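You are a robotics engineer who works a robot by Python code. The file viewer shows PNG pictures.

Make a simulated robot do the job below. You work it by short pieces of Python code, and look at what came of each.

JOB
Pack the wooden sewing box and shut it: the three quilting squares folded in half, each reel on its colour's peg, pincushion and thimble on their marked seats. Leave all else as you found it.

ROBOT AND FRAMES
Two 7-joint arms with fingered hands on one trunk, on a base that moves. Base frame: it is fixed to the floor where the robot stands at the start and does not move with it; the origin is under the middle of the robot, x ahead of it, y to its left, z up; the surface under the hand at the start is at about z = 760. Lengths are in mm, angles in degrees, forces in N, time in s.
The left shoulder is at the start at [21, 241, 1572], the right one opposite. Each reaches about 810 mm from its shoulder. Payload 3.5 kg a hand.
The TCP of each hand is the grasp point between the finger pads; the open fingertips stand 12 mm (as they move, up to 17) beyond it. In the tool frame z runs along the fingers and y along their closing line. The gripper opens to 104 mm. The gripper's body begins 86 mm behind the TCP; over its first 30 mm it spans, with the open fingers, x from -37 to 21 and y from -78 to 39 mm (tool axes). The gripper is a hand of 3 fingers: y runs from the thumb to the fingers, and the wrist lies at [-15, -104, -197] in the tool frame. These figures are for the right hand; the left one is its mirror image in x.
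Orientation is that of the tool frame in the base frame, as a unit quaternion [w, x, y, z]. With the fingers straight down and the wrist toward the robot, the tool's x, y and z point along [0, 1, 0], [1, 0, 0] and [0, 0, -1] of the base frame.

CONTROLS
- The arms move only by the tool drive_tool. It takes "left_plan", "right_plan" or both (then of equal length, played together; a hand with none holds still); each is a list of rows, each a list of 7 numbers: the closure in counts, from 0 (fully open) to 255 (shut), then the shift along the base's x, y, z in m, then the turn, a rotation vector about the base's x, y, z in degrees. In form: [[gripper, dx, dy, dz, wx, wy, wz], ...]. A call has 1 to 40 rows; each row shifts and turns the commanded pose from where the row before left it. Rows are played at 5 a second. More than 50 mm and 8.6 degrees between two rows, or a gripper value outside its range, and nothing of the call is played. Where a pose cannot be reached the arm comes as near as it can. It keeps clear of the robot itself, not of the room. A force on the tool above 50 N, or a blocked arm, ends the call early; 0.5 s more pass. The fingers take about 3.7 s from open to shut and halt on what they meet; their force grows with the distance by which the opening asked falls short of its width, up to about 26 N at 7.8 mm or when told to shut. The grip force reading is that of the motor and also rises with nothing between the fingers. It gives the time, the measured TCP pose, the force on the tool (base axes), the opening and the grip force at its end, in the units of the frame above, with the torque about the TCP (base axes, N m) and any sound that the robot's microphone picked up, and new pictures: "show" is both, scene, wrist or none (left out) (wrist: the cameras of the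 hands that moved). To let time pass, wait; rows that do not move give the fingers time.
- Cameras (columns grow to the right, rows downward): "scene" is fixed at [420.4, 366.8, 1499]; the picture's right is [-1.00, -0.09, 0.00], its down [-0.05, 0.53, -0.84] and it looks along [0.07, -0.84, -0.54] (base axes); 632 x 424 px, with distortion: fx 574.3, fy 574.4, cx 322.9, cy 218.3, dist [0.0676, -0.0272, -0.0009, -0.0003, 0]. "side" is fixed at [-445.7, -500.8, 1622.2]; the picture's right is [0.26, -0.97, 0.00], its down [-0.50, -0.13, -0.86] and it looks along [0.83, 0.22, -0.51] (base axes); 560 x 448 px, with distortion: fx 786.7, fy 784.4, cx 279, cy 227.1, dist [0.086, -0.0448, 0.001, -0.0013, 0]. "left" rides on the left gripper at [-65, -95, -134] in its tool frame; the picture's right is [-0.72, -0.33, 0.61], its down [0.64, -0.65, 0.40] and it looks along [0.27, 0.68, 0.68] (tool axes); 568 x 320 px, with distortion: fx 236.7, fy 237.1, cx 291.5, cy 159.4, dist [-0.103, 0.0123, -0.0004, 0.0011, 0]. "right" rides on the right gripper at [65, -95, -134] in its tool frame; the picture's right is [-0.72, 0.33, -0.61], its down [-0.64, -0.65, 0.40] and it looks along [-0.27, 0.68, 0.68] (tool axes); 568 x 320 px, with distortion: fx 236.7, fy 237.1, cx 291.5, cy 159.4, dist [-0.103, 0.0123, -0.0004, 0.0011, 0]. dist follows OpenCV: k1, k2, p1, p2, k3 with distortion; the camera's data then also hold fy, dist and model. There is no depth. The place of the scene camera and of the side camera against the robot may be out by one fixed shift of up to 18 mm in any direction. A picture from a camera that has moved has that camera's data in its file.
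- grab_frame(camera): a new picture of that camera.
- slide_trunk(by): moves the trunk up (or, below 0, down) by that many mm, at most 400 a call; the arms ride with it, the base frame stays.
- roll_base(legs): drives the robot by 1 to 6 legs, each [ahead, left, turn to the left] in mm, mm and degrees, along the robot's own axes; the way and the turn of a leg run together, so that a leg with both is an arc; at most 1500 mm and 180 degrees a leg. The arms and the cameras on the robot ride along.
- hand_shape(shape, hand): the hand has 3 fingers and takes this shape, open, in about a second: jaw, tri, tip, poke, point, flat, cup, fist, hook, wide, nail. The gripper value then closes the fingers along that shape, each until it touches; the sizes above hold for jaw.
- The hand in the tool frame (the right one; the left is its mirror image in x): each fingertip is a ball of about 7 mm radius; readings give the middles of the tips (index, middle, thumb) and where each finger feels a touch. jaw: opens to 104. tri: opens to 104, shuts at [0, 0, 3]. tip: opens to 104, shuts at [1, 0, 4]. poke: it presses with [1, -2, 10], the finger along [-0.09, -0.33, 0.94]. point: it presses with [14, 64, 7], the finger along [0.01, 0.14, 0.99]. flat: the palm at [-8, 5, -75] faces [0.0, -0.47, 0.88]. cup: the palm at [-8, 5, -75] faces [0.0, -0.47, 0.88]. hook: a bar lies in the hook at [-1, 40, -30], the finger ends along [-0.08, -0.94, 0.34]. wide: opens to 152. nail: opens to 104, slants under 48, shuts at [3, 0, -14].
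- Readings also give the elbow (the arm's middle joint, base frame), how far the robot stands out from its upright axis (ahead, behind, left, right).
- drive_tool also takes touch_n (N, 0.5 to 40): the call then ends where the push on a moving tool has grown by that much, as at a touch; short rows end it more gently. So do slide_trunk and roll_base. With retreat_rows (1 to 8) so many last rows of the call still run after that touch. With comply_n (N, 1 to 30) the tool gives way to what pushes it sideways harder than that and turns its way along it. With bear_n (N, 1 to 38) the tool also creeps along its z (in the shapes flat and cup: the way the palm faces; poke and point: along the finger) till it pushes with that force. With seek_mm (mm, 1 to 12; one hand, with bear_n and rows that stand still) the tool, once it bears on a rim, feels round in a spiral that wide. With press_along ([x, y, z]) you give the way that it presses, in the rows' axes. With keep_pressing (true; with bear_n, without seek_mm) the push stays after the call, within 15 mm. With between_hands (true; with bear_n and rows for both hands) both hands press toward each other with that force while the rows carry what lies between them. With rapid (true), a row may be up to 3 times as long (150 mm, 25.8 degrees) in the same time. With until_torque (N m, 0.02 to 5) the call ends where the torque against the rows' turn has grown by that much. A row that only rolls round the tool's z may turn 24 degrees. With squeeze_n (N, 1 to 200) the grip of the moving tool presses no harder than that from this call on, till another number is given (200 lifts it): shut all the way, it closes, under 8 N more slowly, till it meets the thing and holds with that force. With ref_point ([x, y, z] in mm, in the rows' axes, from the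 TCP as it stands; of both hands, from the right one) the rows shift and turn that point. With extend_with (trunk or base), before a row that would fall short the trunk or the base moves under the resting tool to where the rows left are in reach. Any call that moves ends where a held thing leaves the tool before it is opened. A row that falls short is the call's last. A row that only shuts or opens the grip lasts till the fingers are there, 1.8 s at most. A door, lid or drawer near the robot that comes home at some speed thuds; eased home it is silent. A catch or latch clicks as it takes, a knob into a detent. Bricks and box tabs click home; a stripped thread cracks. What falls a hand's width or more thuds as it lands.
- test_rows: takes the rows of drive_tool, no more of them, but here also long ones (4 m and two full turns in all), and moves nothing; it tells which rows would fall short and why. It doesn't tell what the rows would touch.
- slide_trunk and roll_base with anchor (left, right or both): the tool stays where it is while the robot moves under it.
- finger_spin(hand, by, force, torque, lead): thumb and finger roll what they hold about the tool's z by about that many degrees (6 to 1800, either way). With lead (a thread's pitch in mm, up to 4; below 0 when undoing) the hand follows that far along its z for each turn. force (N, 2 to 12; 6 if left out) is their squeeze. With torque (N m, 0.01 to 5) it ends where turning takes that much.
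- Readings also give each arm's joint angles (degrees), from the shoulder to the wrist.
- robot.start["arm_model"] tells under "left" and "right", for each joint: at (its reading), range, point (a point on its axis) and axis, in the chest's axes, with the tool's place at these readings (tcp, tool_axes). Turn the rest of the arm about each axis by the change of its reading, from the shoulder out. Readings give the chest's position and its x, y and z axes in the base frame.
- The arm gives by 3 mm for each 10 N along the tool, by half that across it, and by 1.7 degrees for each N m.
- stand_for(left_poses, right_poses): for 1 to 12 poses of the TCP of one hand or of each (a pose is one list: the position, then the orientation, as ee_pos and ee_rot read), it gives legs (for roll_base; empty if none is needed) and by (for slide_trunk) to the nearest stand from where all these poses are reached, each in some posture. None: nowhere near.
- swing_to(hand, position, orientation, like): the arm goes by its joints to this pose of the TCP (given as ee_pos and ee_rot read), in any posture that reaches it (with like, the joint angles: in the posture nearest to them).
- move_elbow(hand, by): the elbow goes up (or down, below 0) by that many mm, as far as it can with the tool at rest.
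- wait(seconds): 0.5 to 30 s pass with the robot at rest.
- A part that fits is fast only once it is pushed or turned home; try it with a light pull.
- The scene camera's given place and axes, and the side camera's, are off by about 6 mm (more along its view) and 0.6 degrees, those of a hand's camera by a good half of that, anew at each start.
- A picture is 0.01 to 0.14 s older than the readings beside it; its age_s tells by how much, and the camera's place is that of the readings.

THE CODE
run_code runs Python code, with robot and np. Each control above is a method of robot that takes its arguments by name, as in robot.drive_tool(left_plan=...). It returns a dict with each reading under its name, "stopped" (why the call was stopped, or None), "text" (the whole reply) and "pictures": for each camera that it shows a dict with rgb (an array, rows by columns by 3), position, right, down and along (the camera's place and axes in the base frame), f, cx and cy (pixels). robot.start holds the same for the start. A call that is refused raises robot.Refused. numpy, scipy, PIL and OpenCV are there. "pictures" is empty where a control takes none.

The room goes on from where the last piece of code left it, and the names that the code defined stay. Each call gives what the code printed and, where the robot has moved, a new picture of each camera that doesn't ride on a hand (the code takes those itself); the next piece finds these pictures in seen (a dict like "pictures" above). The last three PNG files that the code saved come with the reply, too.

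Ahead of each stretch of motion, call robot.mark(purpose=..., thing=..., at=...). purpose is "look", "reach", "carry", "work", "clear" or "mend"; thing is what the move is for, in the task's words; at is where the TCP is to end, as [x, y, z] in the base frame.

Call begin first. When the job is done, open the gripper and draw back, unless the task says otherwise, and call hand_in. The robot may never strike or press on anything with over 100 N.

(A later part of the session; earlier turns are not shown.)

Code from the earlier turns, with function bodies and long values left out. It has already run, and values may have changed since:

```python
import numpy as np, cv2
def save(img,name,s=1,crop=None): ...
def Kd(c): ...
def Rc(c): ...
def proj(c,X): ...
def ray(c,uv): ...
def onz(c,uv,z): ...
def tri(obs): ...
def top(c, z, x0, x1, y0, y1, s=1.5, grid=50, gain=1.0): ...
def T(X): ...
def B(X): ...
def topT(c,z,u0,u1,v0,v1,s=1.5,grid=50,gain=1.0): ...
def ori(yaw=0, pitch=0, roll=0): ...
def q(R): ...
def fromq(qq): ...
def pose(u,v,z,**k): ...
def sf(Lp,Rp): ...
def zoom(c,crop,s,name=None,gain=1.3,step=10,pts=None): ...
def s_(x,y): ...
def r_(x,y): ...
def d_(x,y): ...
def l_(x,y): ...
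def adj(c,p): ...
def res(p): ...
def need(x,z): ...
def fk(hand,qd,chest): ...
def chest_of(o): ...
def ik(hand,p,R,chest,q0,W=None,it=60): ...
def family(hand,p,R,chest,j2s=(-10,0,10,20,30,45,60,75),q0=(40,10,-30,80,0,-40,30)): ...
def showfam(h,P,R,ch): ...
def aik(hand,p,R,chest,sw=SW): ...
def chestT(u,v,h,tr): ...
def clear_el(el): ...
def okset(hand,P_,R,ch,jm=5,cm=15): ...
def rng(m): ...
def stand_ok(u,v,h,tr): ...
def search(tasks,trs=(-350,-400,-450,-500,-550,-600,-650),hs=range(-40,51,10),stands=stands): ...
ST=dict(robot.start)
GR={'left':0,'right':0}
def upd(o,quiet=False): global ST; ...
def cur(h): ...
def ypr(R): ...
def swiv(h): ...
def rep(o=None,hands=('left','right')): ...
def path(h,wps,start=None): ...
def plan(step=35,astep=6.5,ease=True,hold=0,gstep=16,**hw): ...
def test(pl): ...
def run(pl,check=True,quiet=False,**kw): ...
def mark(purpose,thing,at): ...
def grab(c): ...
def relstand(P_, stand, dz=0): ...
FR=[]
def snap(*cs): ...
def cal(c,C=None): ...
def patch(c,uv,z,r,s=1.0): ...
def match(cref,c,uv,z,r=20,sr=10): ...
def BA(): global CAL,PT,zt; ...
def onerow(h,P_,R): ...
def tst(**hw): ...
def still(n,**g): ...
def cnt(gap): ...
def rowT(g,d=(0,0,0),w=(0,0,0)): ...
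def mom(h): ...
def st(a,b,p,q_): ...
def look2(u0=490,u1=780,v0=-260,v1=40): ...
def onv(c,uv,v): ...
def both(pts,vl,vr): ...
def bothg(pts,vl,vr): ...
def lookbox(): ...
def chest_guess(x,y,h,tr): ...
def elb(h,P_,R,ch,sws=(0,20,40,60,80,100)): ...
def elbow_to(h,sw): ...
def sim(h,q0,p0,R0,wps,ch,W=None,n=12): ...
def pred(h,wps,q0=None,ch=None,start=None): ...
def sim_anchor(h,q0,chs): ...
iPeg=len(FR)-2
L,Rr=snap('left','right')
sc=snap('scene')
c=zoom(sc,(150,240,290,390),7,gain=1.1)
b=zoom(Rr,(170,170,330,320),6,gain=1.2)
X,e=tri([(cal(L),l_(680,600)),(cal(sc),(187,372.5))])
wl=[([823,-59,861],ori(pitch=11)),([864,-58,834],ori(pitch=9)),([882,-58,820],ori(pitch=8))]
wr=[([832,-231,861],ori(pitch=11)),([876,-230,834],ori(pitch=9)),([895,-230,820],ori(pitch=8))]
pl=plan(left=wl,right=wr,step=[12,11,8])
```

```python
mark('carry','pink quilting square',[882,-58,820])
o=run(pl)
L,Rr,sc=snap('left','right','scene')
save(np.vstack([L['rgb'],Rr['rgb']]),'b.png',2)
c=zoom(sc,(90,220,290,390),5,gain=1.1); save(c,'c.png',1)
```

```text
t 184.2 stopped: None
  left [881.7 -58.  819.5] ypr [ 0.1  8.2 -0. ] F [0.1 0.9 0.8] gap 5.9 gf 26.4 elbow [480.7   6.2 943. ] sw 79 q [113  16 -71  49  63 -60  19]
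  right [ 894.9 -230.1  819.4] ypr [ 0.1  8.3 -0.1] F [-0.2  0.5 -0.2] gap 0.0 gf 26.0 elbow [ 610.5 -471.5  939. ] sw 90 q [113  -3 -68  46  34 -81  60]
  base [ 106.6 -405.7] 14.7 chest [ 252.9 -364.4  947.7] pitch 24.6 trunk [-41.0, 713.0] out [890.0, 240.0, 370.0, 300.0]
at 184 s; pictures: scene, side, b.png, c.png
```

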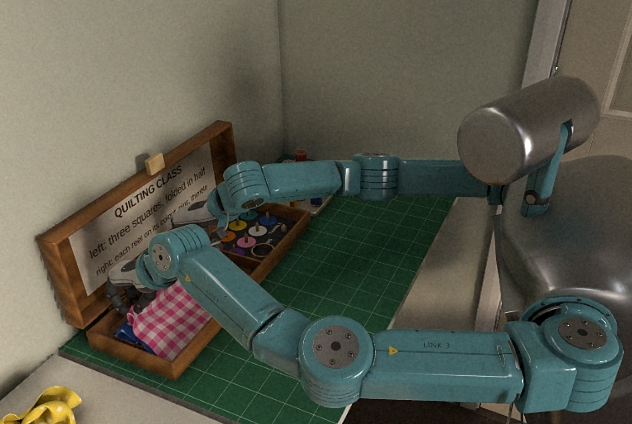

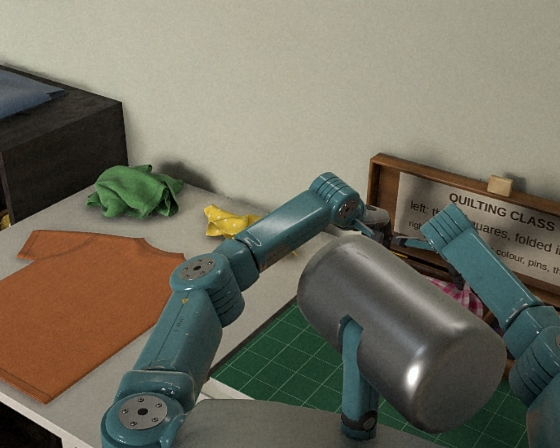

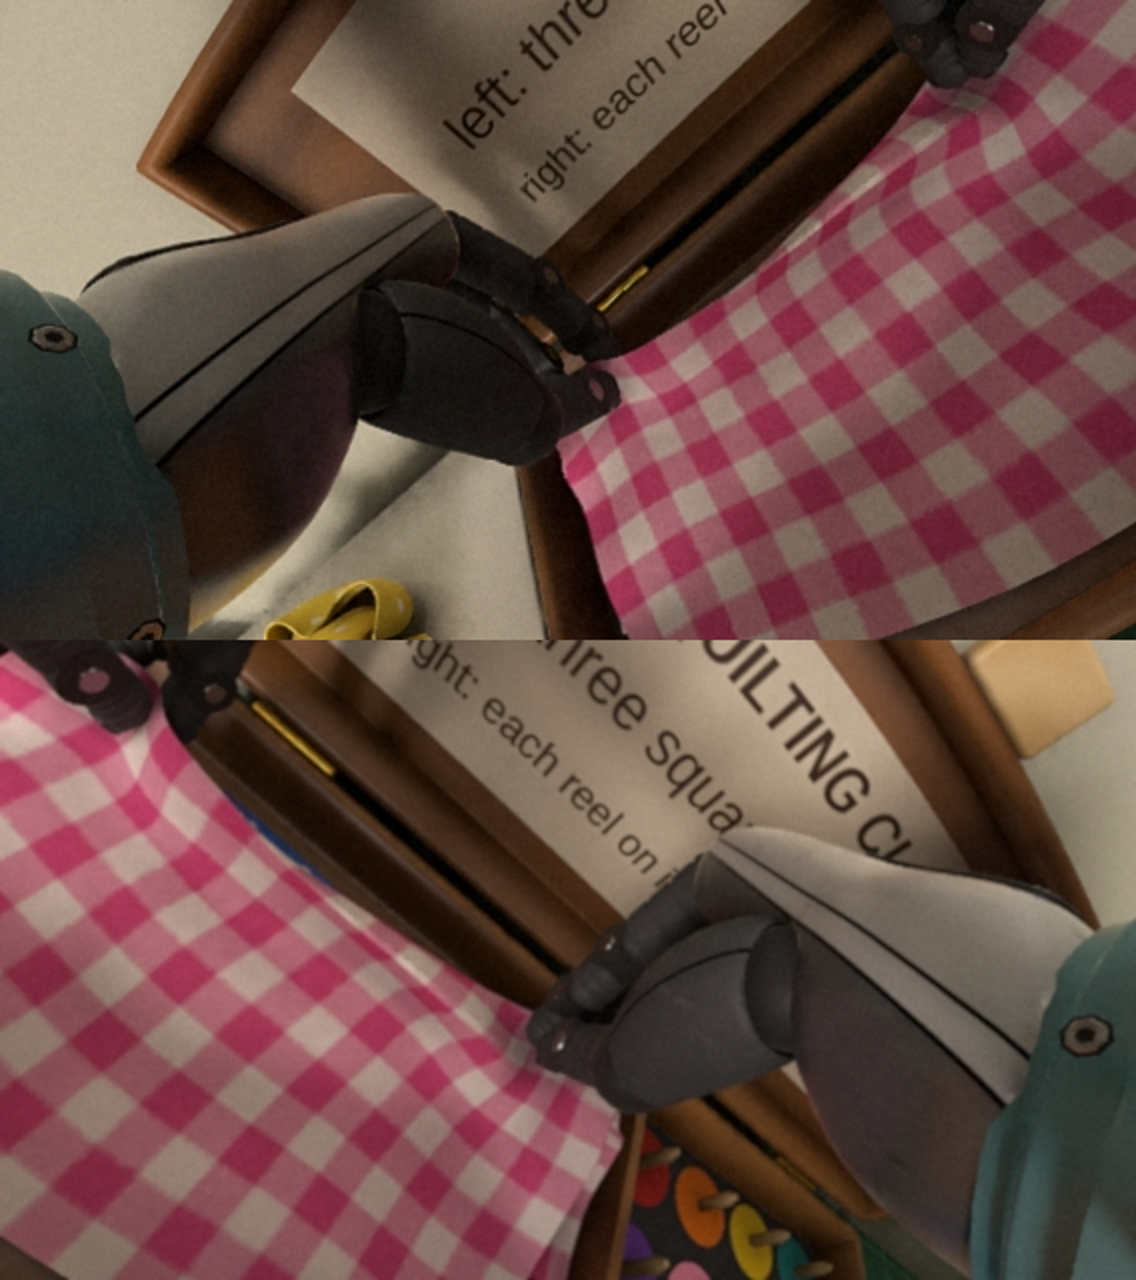

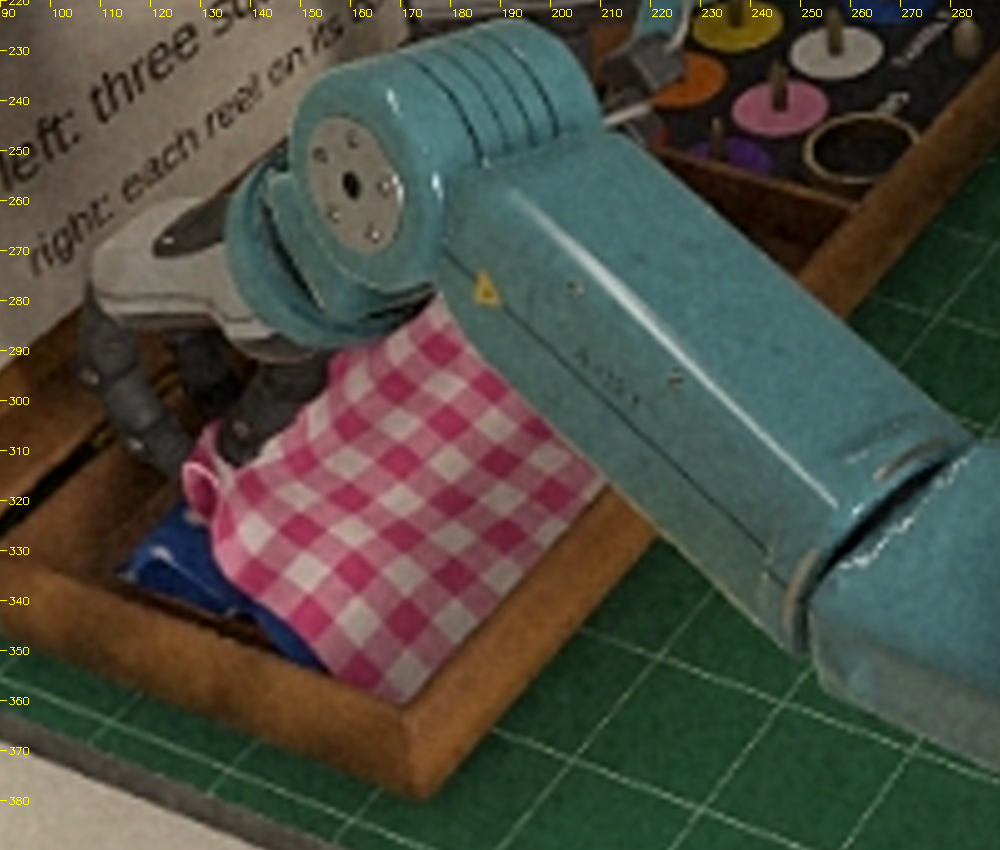

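```python
save(np.hstack([topT(cal(p),788,750,960,-330,20,2,gain=1.3) for p in (L,Rr)]),'c.png',1)
save(np.hstack([topT(cal(p),801,750,960,-330,20,2,gain=1.3) for p in (L,Rr)]),'a.png',1)
```

```text
at 184 s; pictures: c.png, a.png
```

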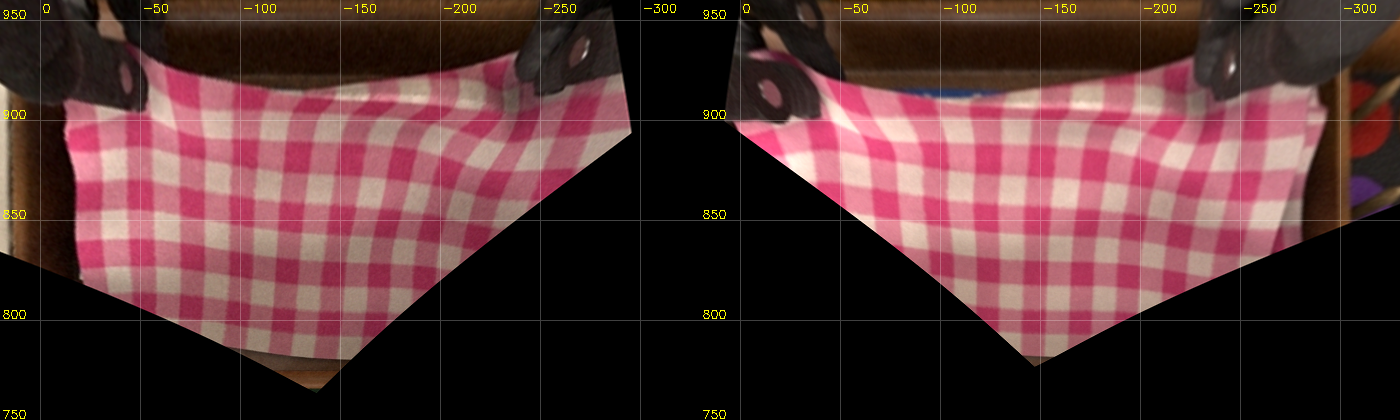

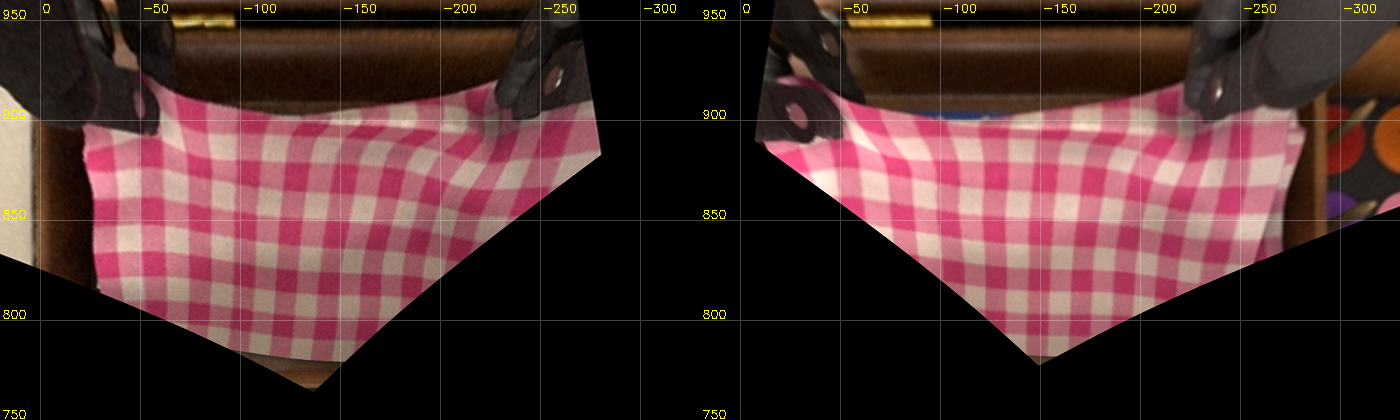

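```python
g=cnt(26)
wl=[([889,-58,814],ori(pitch=8),255)]
wr=[([903,-230,814],ori(pitch=8),255)]
o=run(plan(left=wl,right=wr,step=5))
mark('clear','pink quilting square',[850,-62,868])
wl=[([889,-58,818],ori(pitch=8.5),cnt(14)),([887,-58,836],ori(pitch=9.5),g),([872,-60,862],ori(pitch=10),cnt(32)),([845,-66,875],ori(pitch=10),cnt(40))]
wr=[([902,-230,818],ori(pitch=8.5),cnt(14)),([899,-230,836],ori(pitch=9.5),g),([882,-233,862],ori(pitch=10),cnt(32)),([848,-245,875],ori(pitch=10),cnt(40))]
o=run(plan(left=wl,right=wr,step=[4,8,16,22],gstep=12))
L,Rr,sc=snap('left','right','scene')
save(np.vstack([L['rgb'],Rr['rgb']]),'b.png',2)
save(np.hstack([topT(cal(p),792,750,960,-330,20,2,gain=1.3) for p in (L,Rr)]),'c.png',1)
c=zoom(sc,(90,220,290,390),5,gain=1.1); save(c,'a.png',1)
```

```text
t 185.3 stopped: None
  left [889.4 -58.6 813.3] ypr [ 0.1  7.8 -0.3] F [0.3 0.9 1. ] gap 5.9 gf 26.2 elbow [486.5  -6.6 943. ] sw 78 q [114  14 -71  44  64 -59  16]
  right [ 902.3 -229.4  814. ] ypr [0.1 7.6 0.1] F [0.2 0.2 0.3] gap 0.0 gf 25.9 elbow [ 607.5 -466.2  948. ] sw 95 q [115  -4 -73  41  39 -77  60]
  base [ 106.6 -405.7] 14.7 chest [ 253.2 -364.2  947.6] pitch 24.6 trunk [-41.0, 713.0] out [900.0, 240.0, 360.0, 300.0]
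t 188.0 stopped: None
  left [845.3 -65.7 875.2] ypr [-0.3 10.   0.3] F [0.1 0.8 0.4] gap 40.0 gf 0.0 elbow [460.6  40.3 959. ] sw 79 q [116  24 -69  66  62 -68  26]
  right [ 848.6 -246.1  874.7] ypr [ 0.  10.1  0.1] F [-0.1 -0.1 -0.1] gap 38.7 gf 0.0 elbow [ 621.9 -519.5  988. ] sw 111 q [123   6 -81  67  48 -89  72]
  base [ 106.6 -405.7] 14.7 chest [ 252.9 -364.4  948.1] pitch 24.6 trunk [-41.0, 713.0] out [860.0, 240.0, 410.0, 310.0]
at 188 s; pictures: scene, side, b.png, c.png, a.png
```

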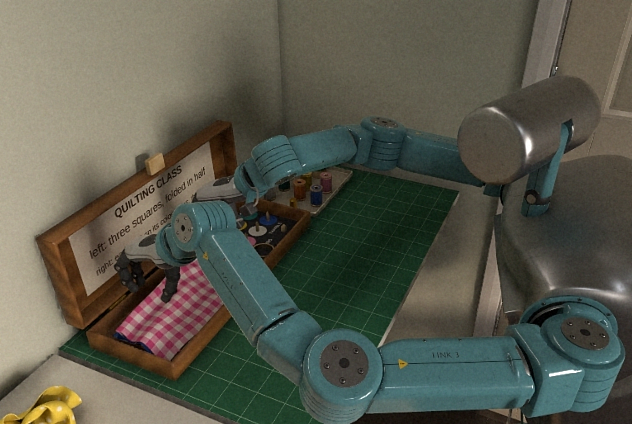

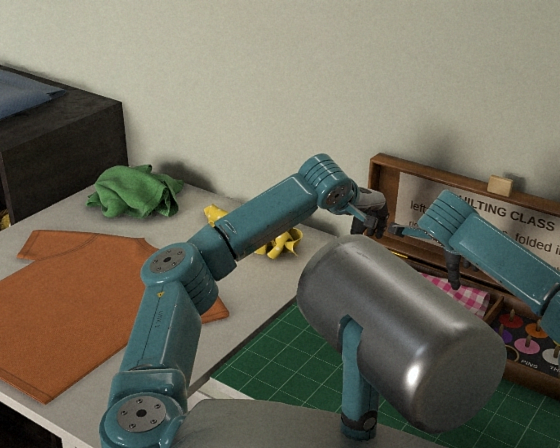

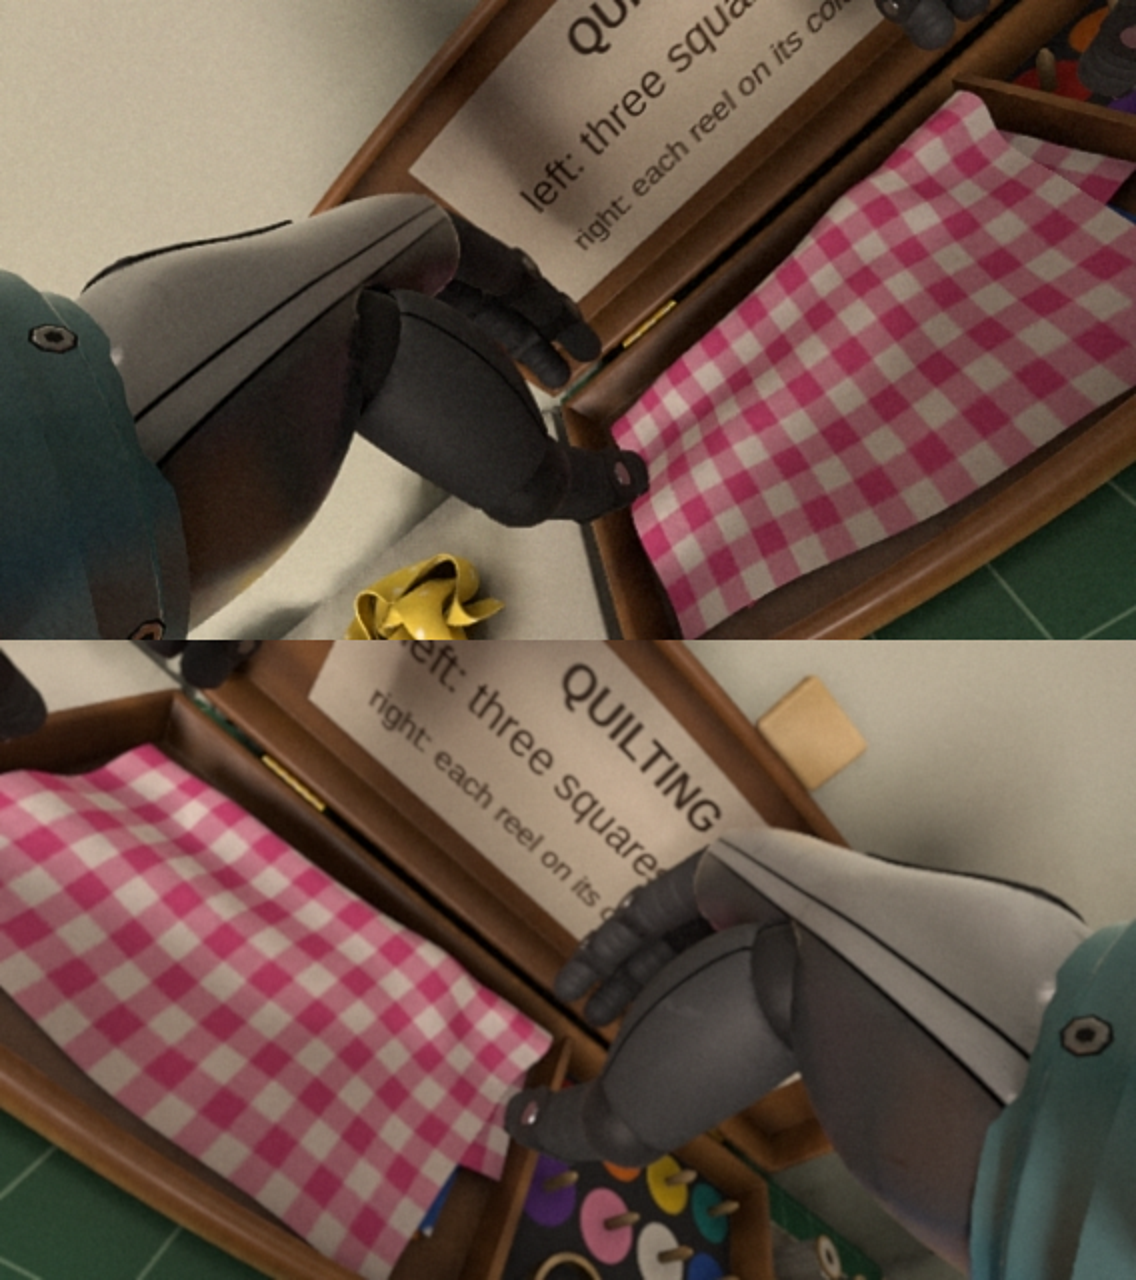

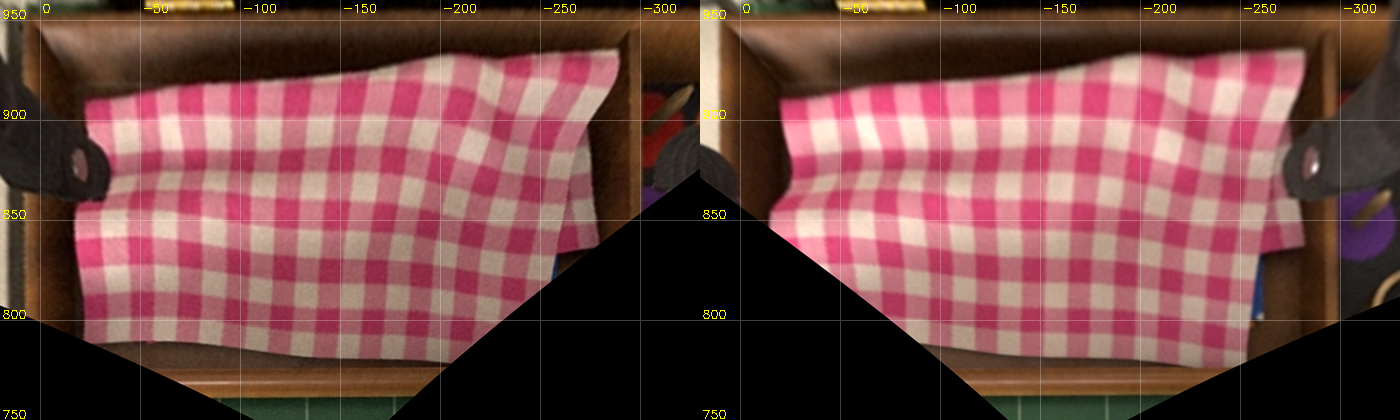

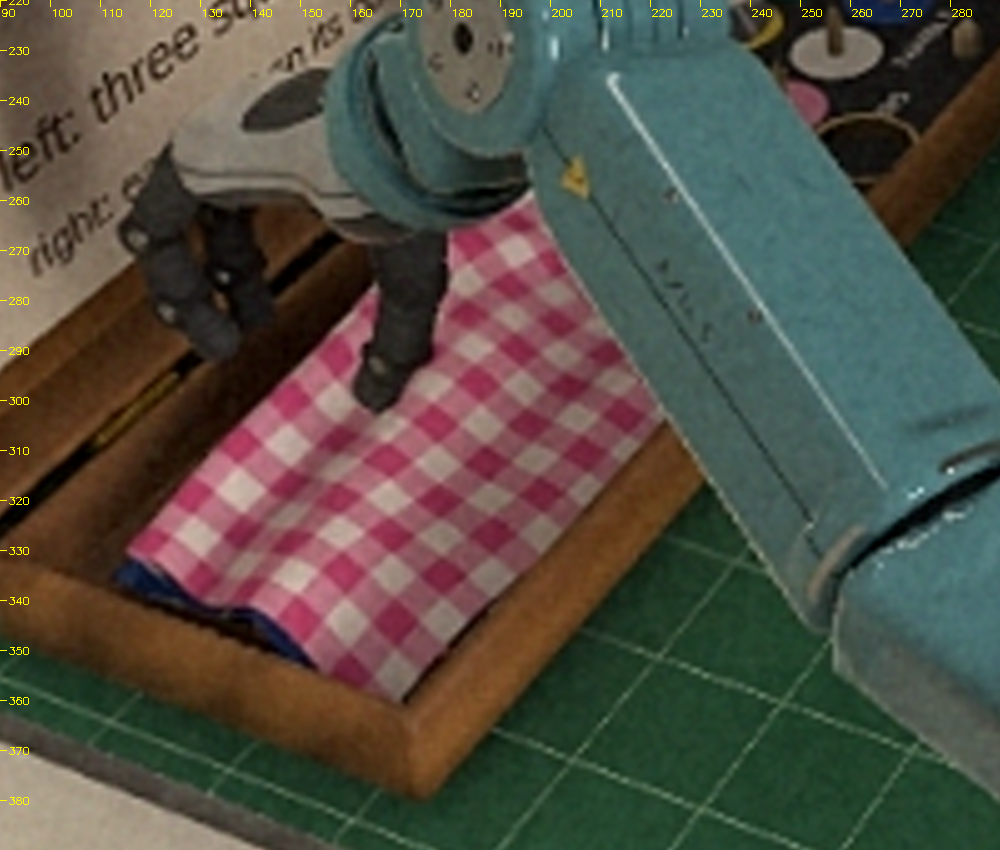

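```python
a=zoom(Rr,(170,170,310,320),6,gain=1.7); b=zoom(L,(460,25,568,210),6,gain=1.7)
save(a,'a.png',1); save(b,'b.png',1)
print('under corner',st(L,Rr,(1133,162),(499,1180)))
print('fold right end',st(L,Rr,(968,92),(550,1038)))
print('fold left end',st(L,Rr,(614,432),(150,745)))
sd=snap('side'); save(zoom(sd,(400,260,540,380),7,gain=1.5),'c.png',1)
```

```text
under corner (array([ 843.8, -287.6,  781.3]), [array([1. , 0.5]), array([ 0.4, -0.8])])
fold right end (array([ 901.8, -266.7,  820.6]), [array([-1.1, -1. ]), array([-0.8,  1. ])])
fold left end (array([903.5, -25.6, 795.7]), [array([-1. , -1.2]), array([-1.4,  1.3])])
at 188 s; pictures: a.png, b.png, c.png
```

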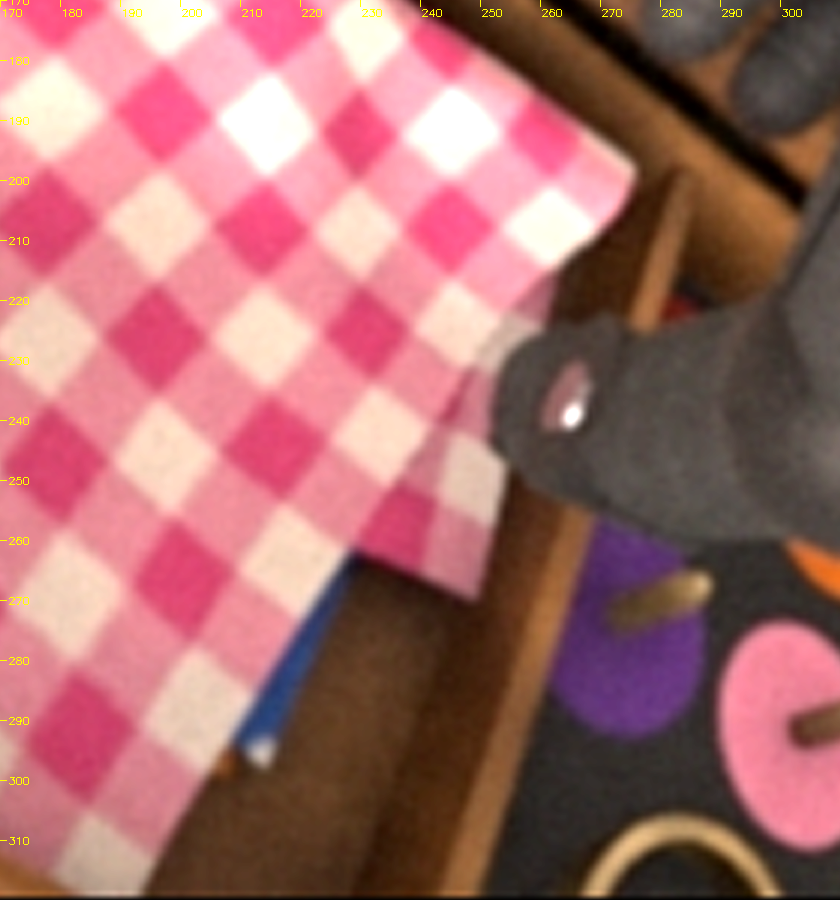

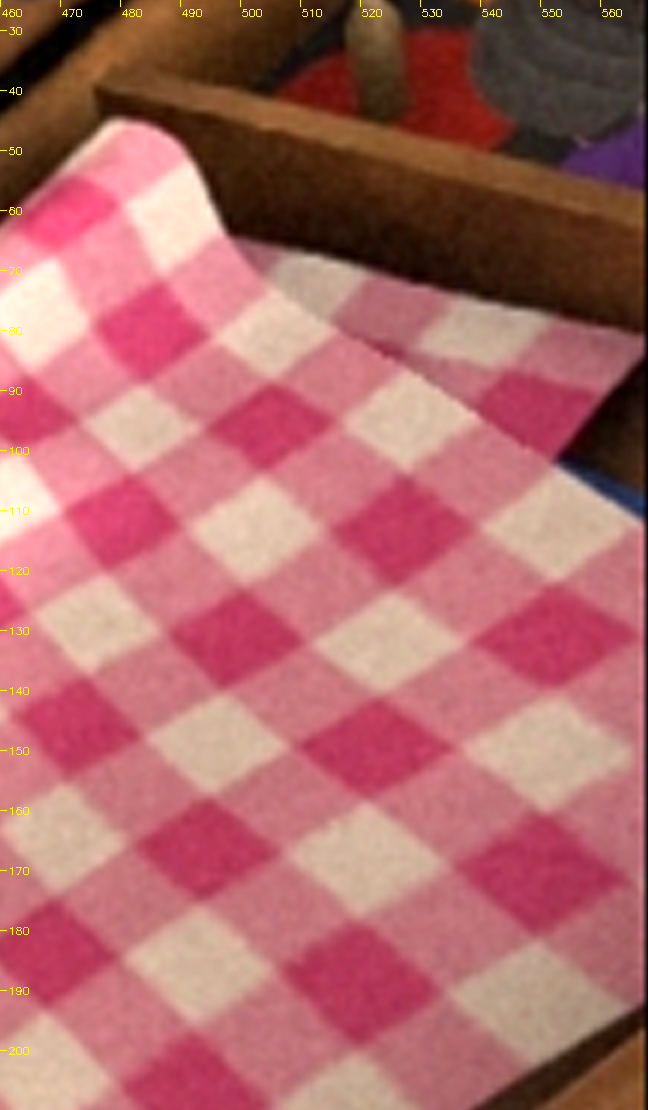

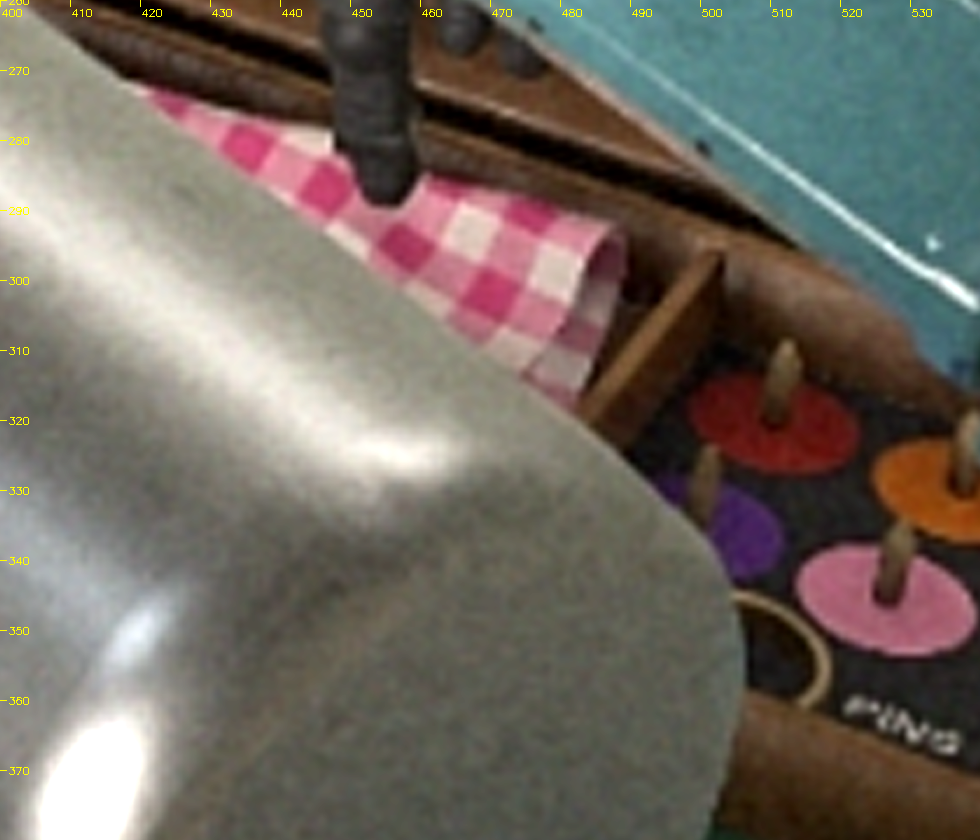

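```python
L0,R0=L,Rr
mark('mend','pink quilting square',[790,-285,790])
o=upd(robot.hand_shape(shape='point',hand='right')); GR['right']=0
print(ST['right_fingertips'],ST['right_finger_gap'])
L,Rr,sc,sd=snap('left','right','scene','side')
save(np.vstack([L['rgb'],Rr['rgb']]),'b.png',2)
save(zoom(sd,(400,180,540,340),6,gain=1.6),'c.png',1)
save(zoom(sc,(160,130,300,280),6,gain=1.6),'a.png',1)
```

```text
t 189.6 stopped: None
  left [845.3 -65.7 875.3] ypr [-0.3  9.8  0.3] F [0.8 0.6 0.3] gap 40.0 gf 0.1 elbow [460.6  40.3 959. ] sw 79 q [116  24 -69  66  62 -68  26]
  right [ 848.5 -245.9  874.8] ypr [ 0.1 10.   0. ] F [ 0.1  0.  -0.2] gap 0.0 gf 0.0 elbow [ 621.9 -519.5  988. ] sw 111 q [123   6 -81  67  48 -89  72]
  base [ 106.6 -405.7] 14.7 chest [ 252.8 -364.3  948.1] pitch 24.6 trunk [-41.0, 713.0] out [860.0, 240.0, 410.0, 310.0]
[[14.4, 67.2, -1.8], [-8.8, -7.8, -52.6], [18.9, 34.4, -27.2]] 0.0
at 190 s; pictures: scene, side, b.png, c.png, a.png
```

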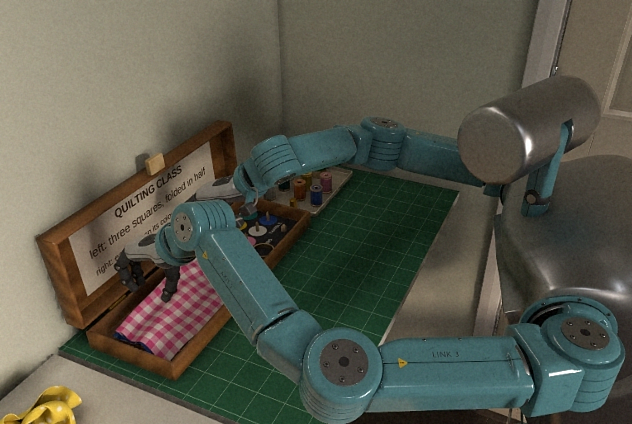

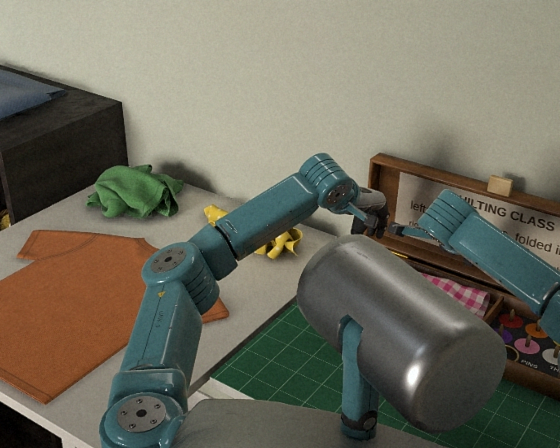

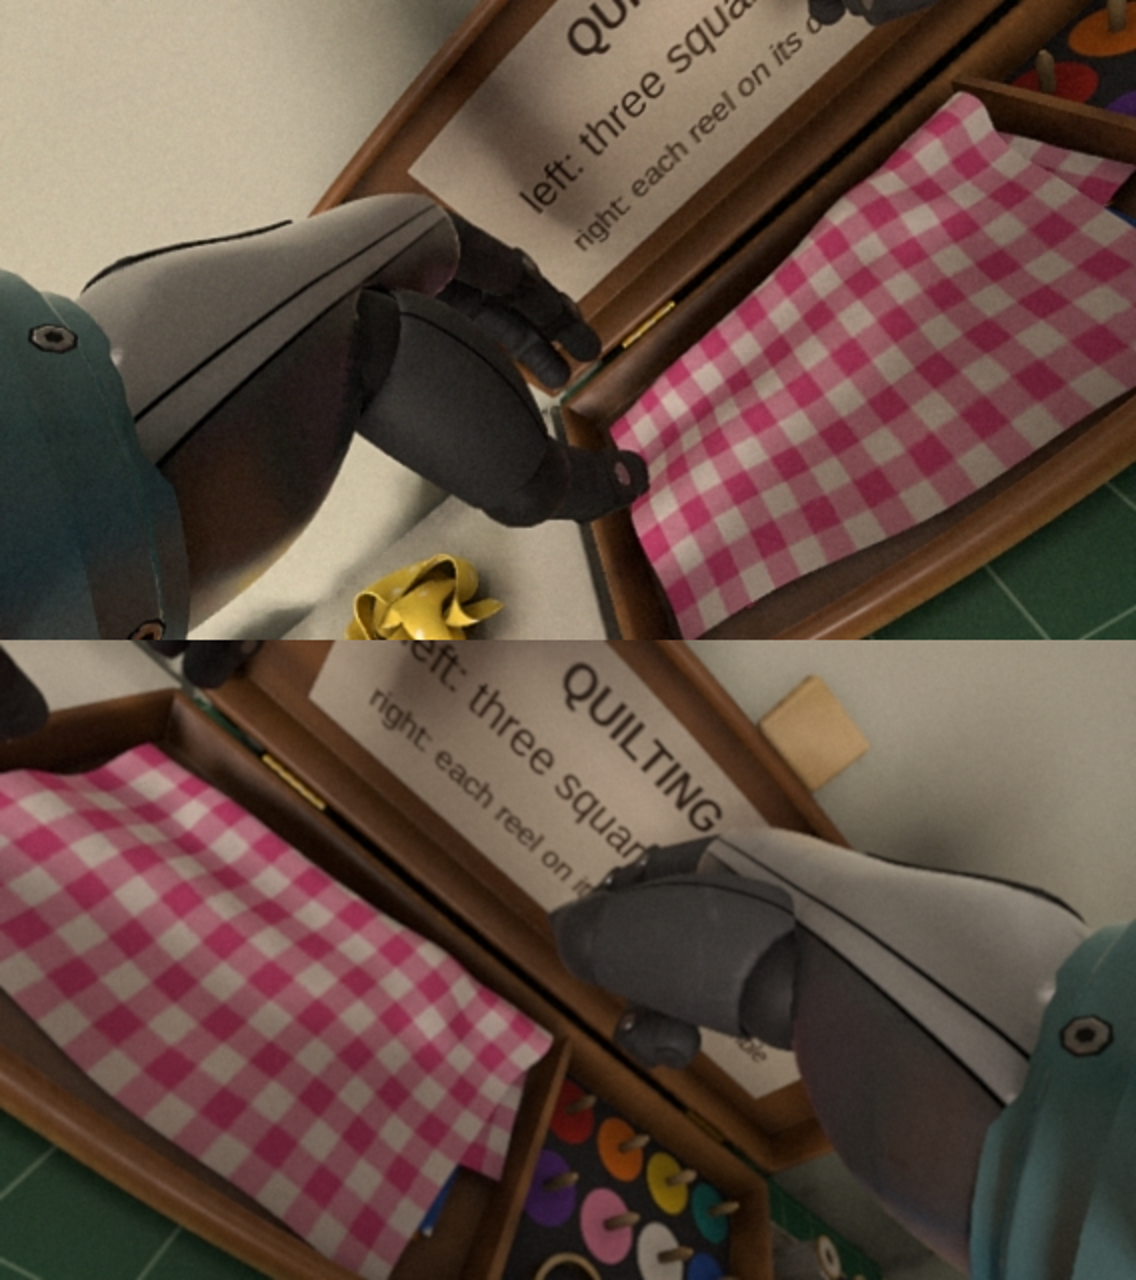

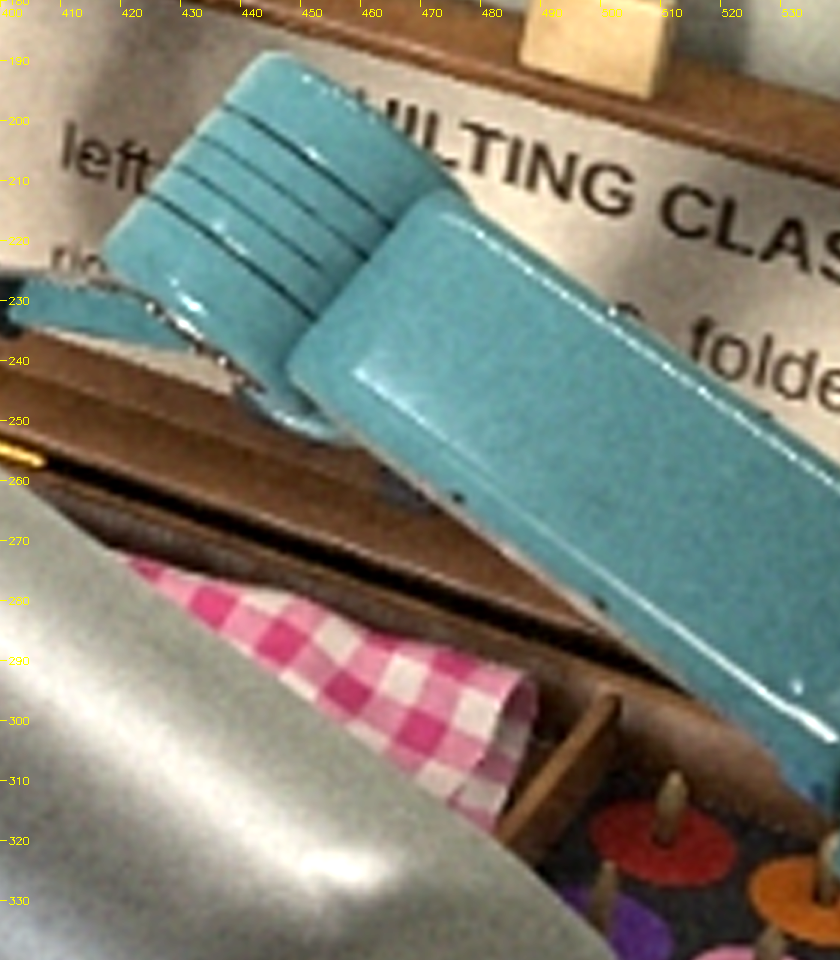

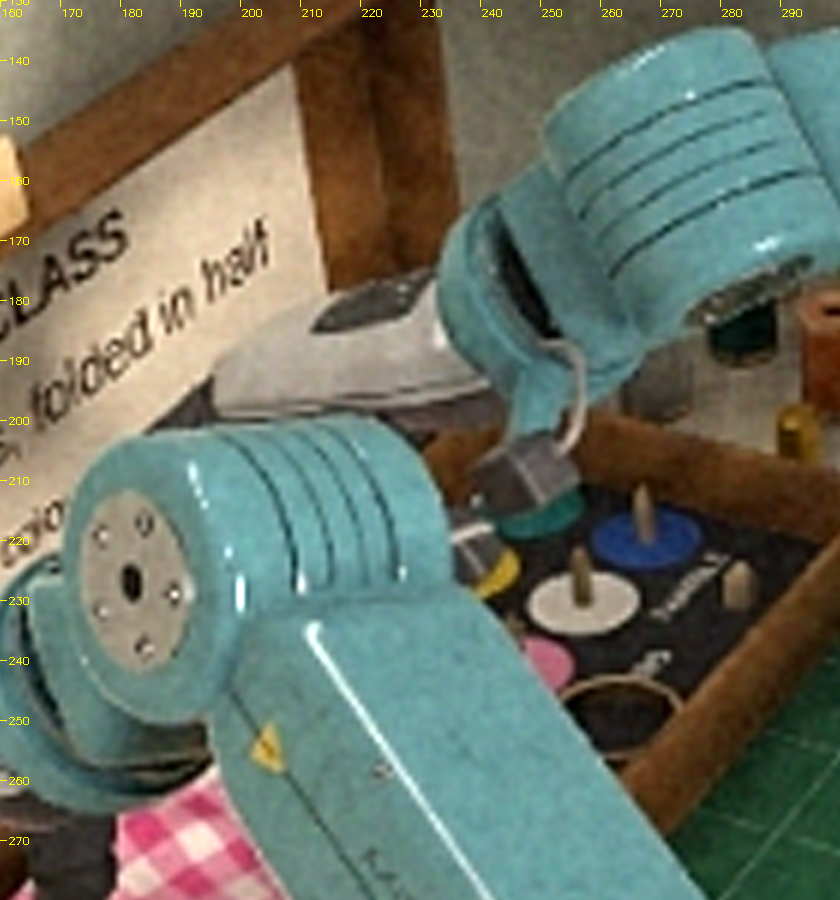

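```python
a=zoom(Rr,(170,170,310,320),6,gain=1.9); save(a,'a.png',1)
X,e=tri([(cal(L),(476.5,39.5)),(cal(Rr),(282.5,198.5))]); print('divider back top',T(X),e)
for z in (797,801): print(z,[T(onz(cal(Rr),p,z)).round(1) for p in [(282.5,198.5),(266,250),(243.5,319)]],[T(onz(cal(L),p,z)).round(1) for p in [(476.5,40),(567,66)]])
print('floor line',[T(onz(cal(Rr),p,771)).round(1) for p in [(243,277),(228,319)]])
for z in (775,782,790): print(z,'blue',[T(onz(cal(Rr),p,z)).round(1) for p in [(229.5,263),(215,297)]],'top edge',[T(onz(cal(Rr),p,z)).round(1) for p in [(228,262),(208,295),(194,319)]])
tipR=np.array([14.4,67.2,-1.8])
def tcp_for(tipT,R,tip): return np.array(tipT,float)-T(R.apply(tip))
for yaw in (0,15):
  for p in (-18,-25):
    R=ori(yaw=yaw,pitch=p)
    P1=tcp_for([853,-277,779],R,tipR); P2=tcp_for([789,-268,779],R,tipR)
    print(yaw,p,P1.round(),P2.round())
    pred('right',[(P1+[0,0,40],R),(P1,R),(P2,R)])
```

```text
divider back top [ 930.8 -285.4  802.8] [array([0.5, 0.4]), array([ 0.3, -0.4])]
797 [array([[ 936. , -288.2,  797. ]]), array([[ 862.2, -289.8,  797. ]]), array([[ 795.4, -290.9,  797. ]])] [array([[ 937.4, -289.9,  797. ]]), array([[ 845.1, -288.6,  797. ]])]
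801 [array([[ 931.8, -286.1,  801. ]]), array([[ 859.6, -287.6,  801. ]]), array([[ 794.1, -288.7,  801. ]])] [array([[ 933.1, -286.6,  801. ]]), array([[ 842.7, -285.3,  801. ]])]
floor line [array([[ 838. , -288.9,  771. ]]), array([[ 797.3, -290. ,  771. ]])]
775 blue [array([[ 840.7, -267.9,  775. ]]), array([[ 806.7, -268.6,  775. ]])] top edge [array([[ 840.7, -266. ,  775. ]]), array([[ 805.2, -261.8,  775. ]]), array([[ 783.5, -259.7,  775. ]])]
782 blue [array([[ 837.2, -265.2,  782. ]]), array([[ 804.3, -265.9,  782. ]])] top edge [array([[ 837.2, -263.4,  782. ]]), array([[ 802.8, -259.4,  782. ]]), array([[ 781.9, -257.3,  782. ]])]
790 blue [array([[ 833.2, -262.2,  790. ]]), array([[ 801.6, -262.8,  790. ]])] top edge [array([[ 833.2, -260.4,  790. ]]), array([[ 800.2, -256.5,  790. ]]), array([[ 780.1, -254.5,  790. ]])]
0 -18 [ 788. -291.  798.] [ 724. -282.  798.]
right elbow end [ 634. -562.  942.] min v -561.7 min z 942.2 q end [ 113.   14.  -73.   85.   68. -104.   80.] joint margin [47. 30. 67. 59. 96. 11. 92.] err 0.0
0 -25 [ 791. -291.  806.] [ 727. -282.  806.]
right elbow end [ 632. -551.  945.] min v -551.0 min z 945.0 q end [ 114.   12.  -71.   76.   72. -105.   74.] joint margin [47. 29. 67. 50. 92. 10. 98.] err 0.0
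15 -18 [ 794. -308.  798.] [ 730. -299.  798.]
right elbow end [ 635. -585.  943.] min v -585.4 min z 943.0 q end [114.  19. -74.  87.  71. -98.  64.] joint margin [ 47.  30.  67.  57.  92.  17. 102.] err 0.0
15 -25 [ 797. -307.  806.] [ 733. -298.  806.]
right elbow end [ 634. -567.  947.] min v -566.7 min z 947.1 q end [ 114.   15.  -72.   77.   75. -101.   58.] joint margin [ 47.  30.  67.  50.  89.  14. 103.] err 0.0
at 190 s; pictures: a.png
```

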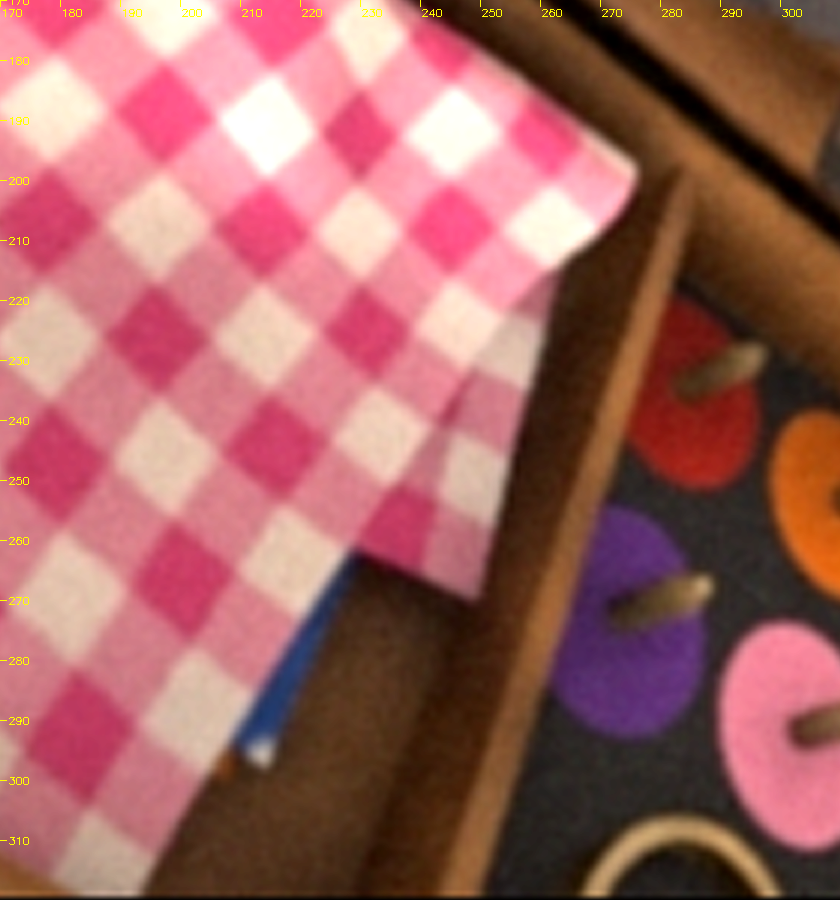

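```python
R=ori(yaw=5,pitch=-25); Rm=ori(yaw=3,pitch=-14)
wr=[(tcp_for([868,-270,850],Rm,tipR),Rm),(tcp_for([853,-277,818],R,tipR),R),(tcp_for([852,-277.3,786],R,tipR),R)]
wl=[([812,-68,884],ori(pitch=10)),([785,-70,890],ori(pitch=10)),([775,-70,892],ori(pitch=10))]
pred('right',wr); pred('left',wl)
mark('mend','pink quilting square',wr[-1][0])
o=run(plan(left=wl,right=wr,step=[22,16,9]))
def tipT(h,i=0):
    p,Rr_=cur(h); return T(p+Rr_.apply(ST[h+'_fingertips'][i]))
print(tipT('right'))
L,Rr=snap('left','right')
save(np.vstack([L['rgb'],Rr['rgb']]),'b.png',2)
```

```text
right elbow end [ 629. -535.  961.] min v -538.5 min z 961.1 q end [ 117.    9.  -72.   57.   72. -100.   54.] joint margin [ 47.  30.  67.  51.  91.  13. 101.] err 0.0
left elbow end [423.  86. 958.] min v 42.0 min z 957.9 q end [116.  35. -68.  89.  62. -76.  37.] joint margin [ 54.  47.  78.  55. 102.  39. 135.] err 0.0
t 192.2 stopped: None
  left [775.2 -69.9 891.8] ypr [-0.2 10.3 -0. ] F [0.4 0.9 0.8] gap 40.0 gf 0.1 elbow [421.5  88.7 960. ] sw 81 q [117  36 -69  90  63 -75  38]
  right [ 791.4 -296.4  813.5] ypr [  4.7 -24.7  -0.3] F [ 0.5 -1.2  0. ] gap 0.0 gf 0.1 elbow [ 629.6 -534.8  961. ] sw 93 q [ 117    9  -72   57   72 -100   55]
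  base [ 106.6 -405.7] 14.7 chest [ 253.6 -364.1  946.5] pitch 24.7 trunk [-41.0, 713.0] out [790.0, 240.0, 470.0, 340.0]
[ 847.7 -278.2  786.8]
at 192 s; pictures: scene, side, b.png
```

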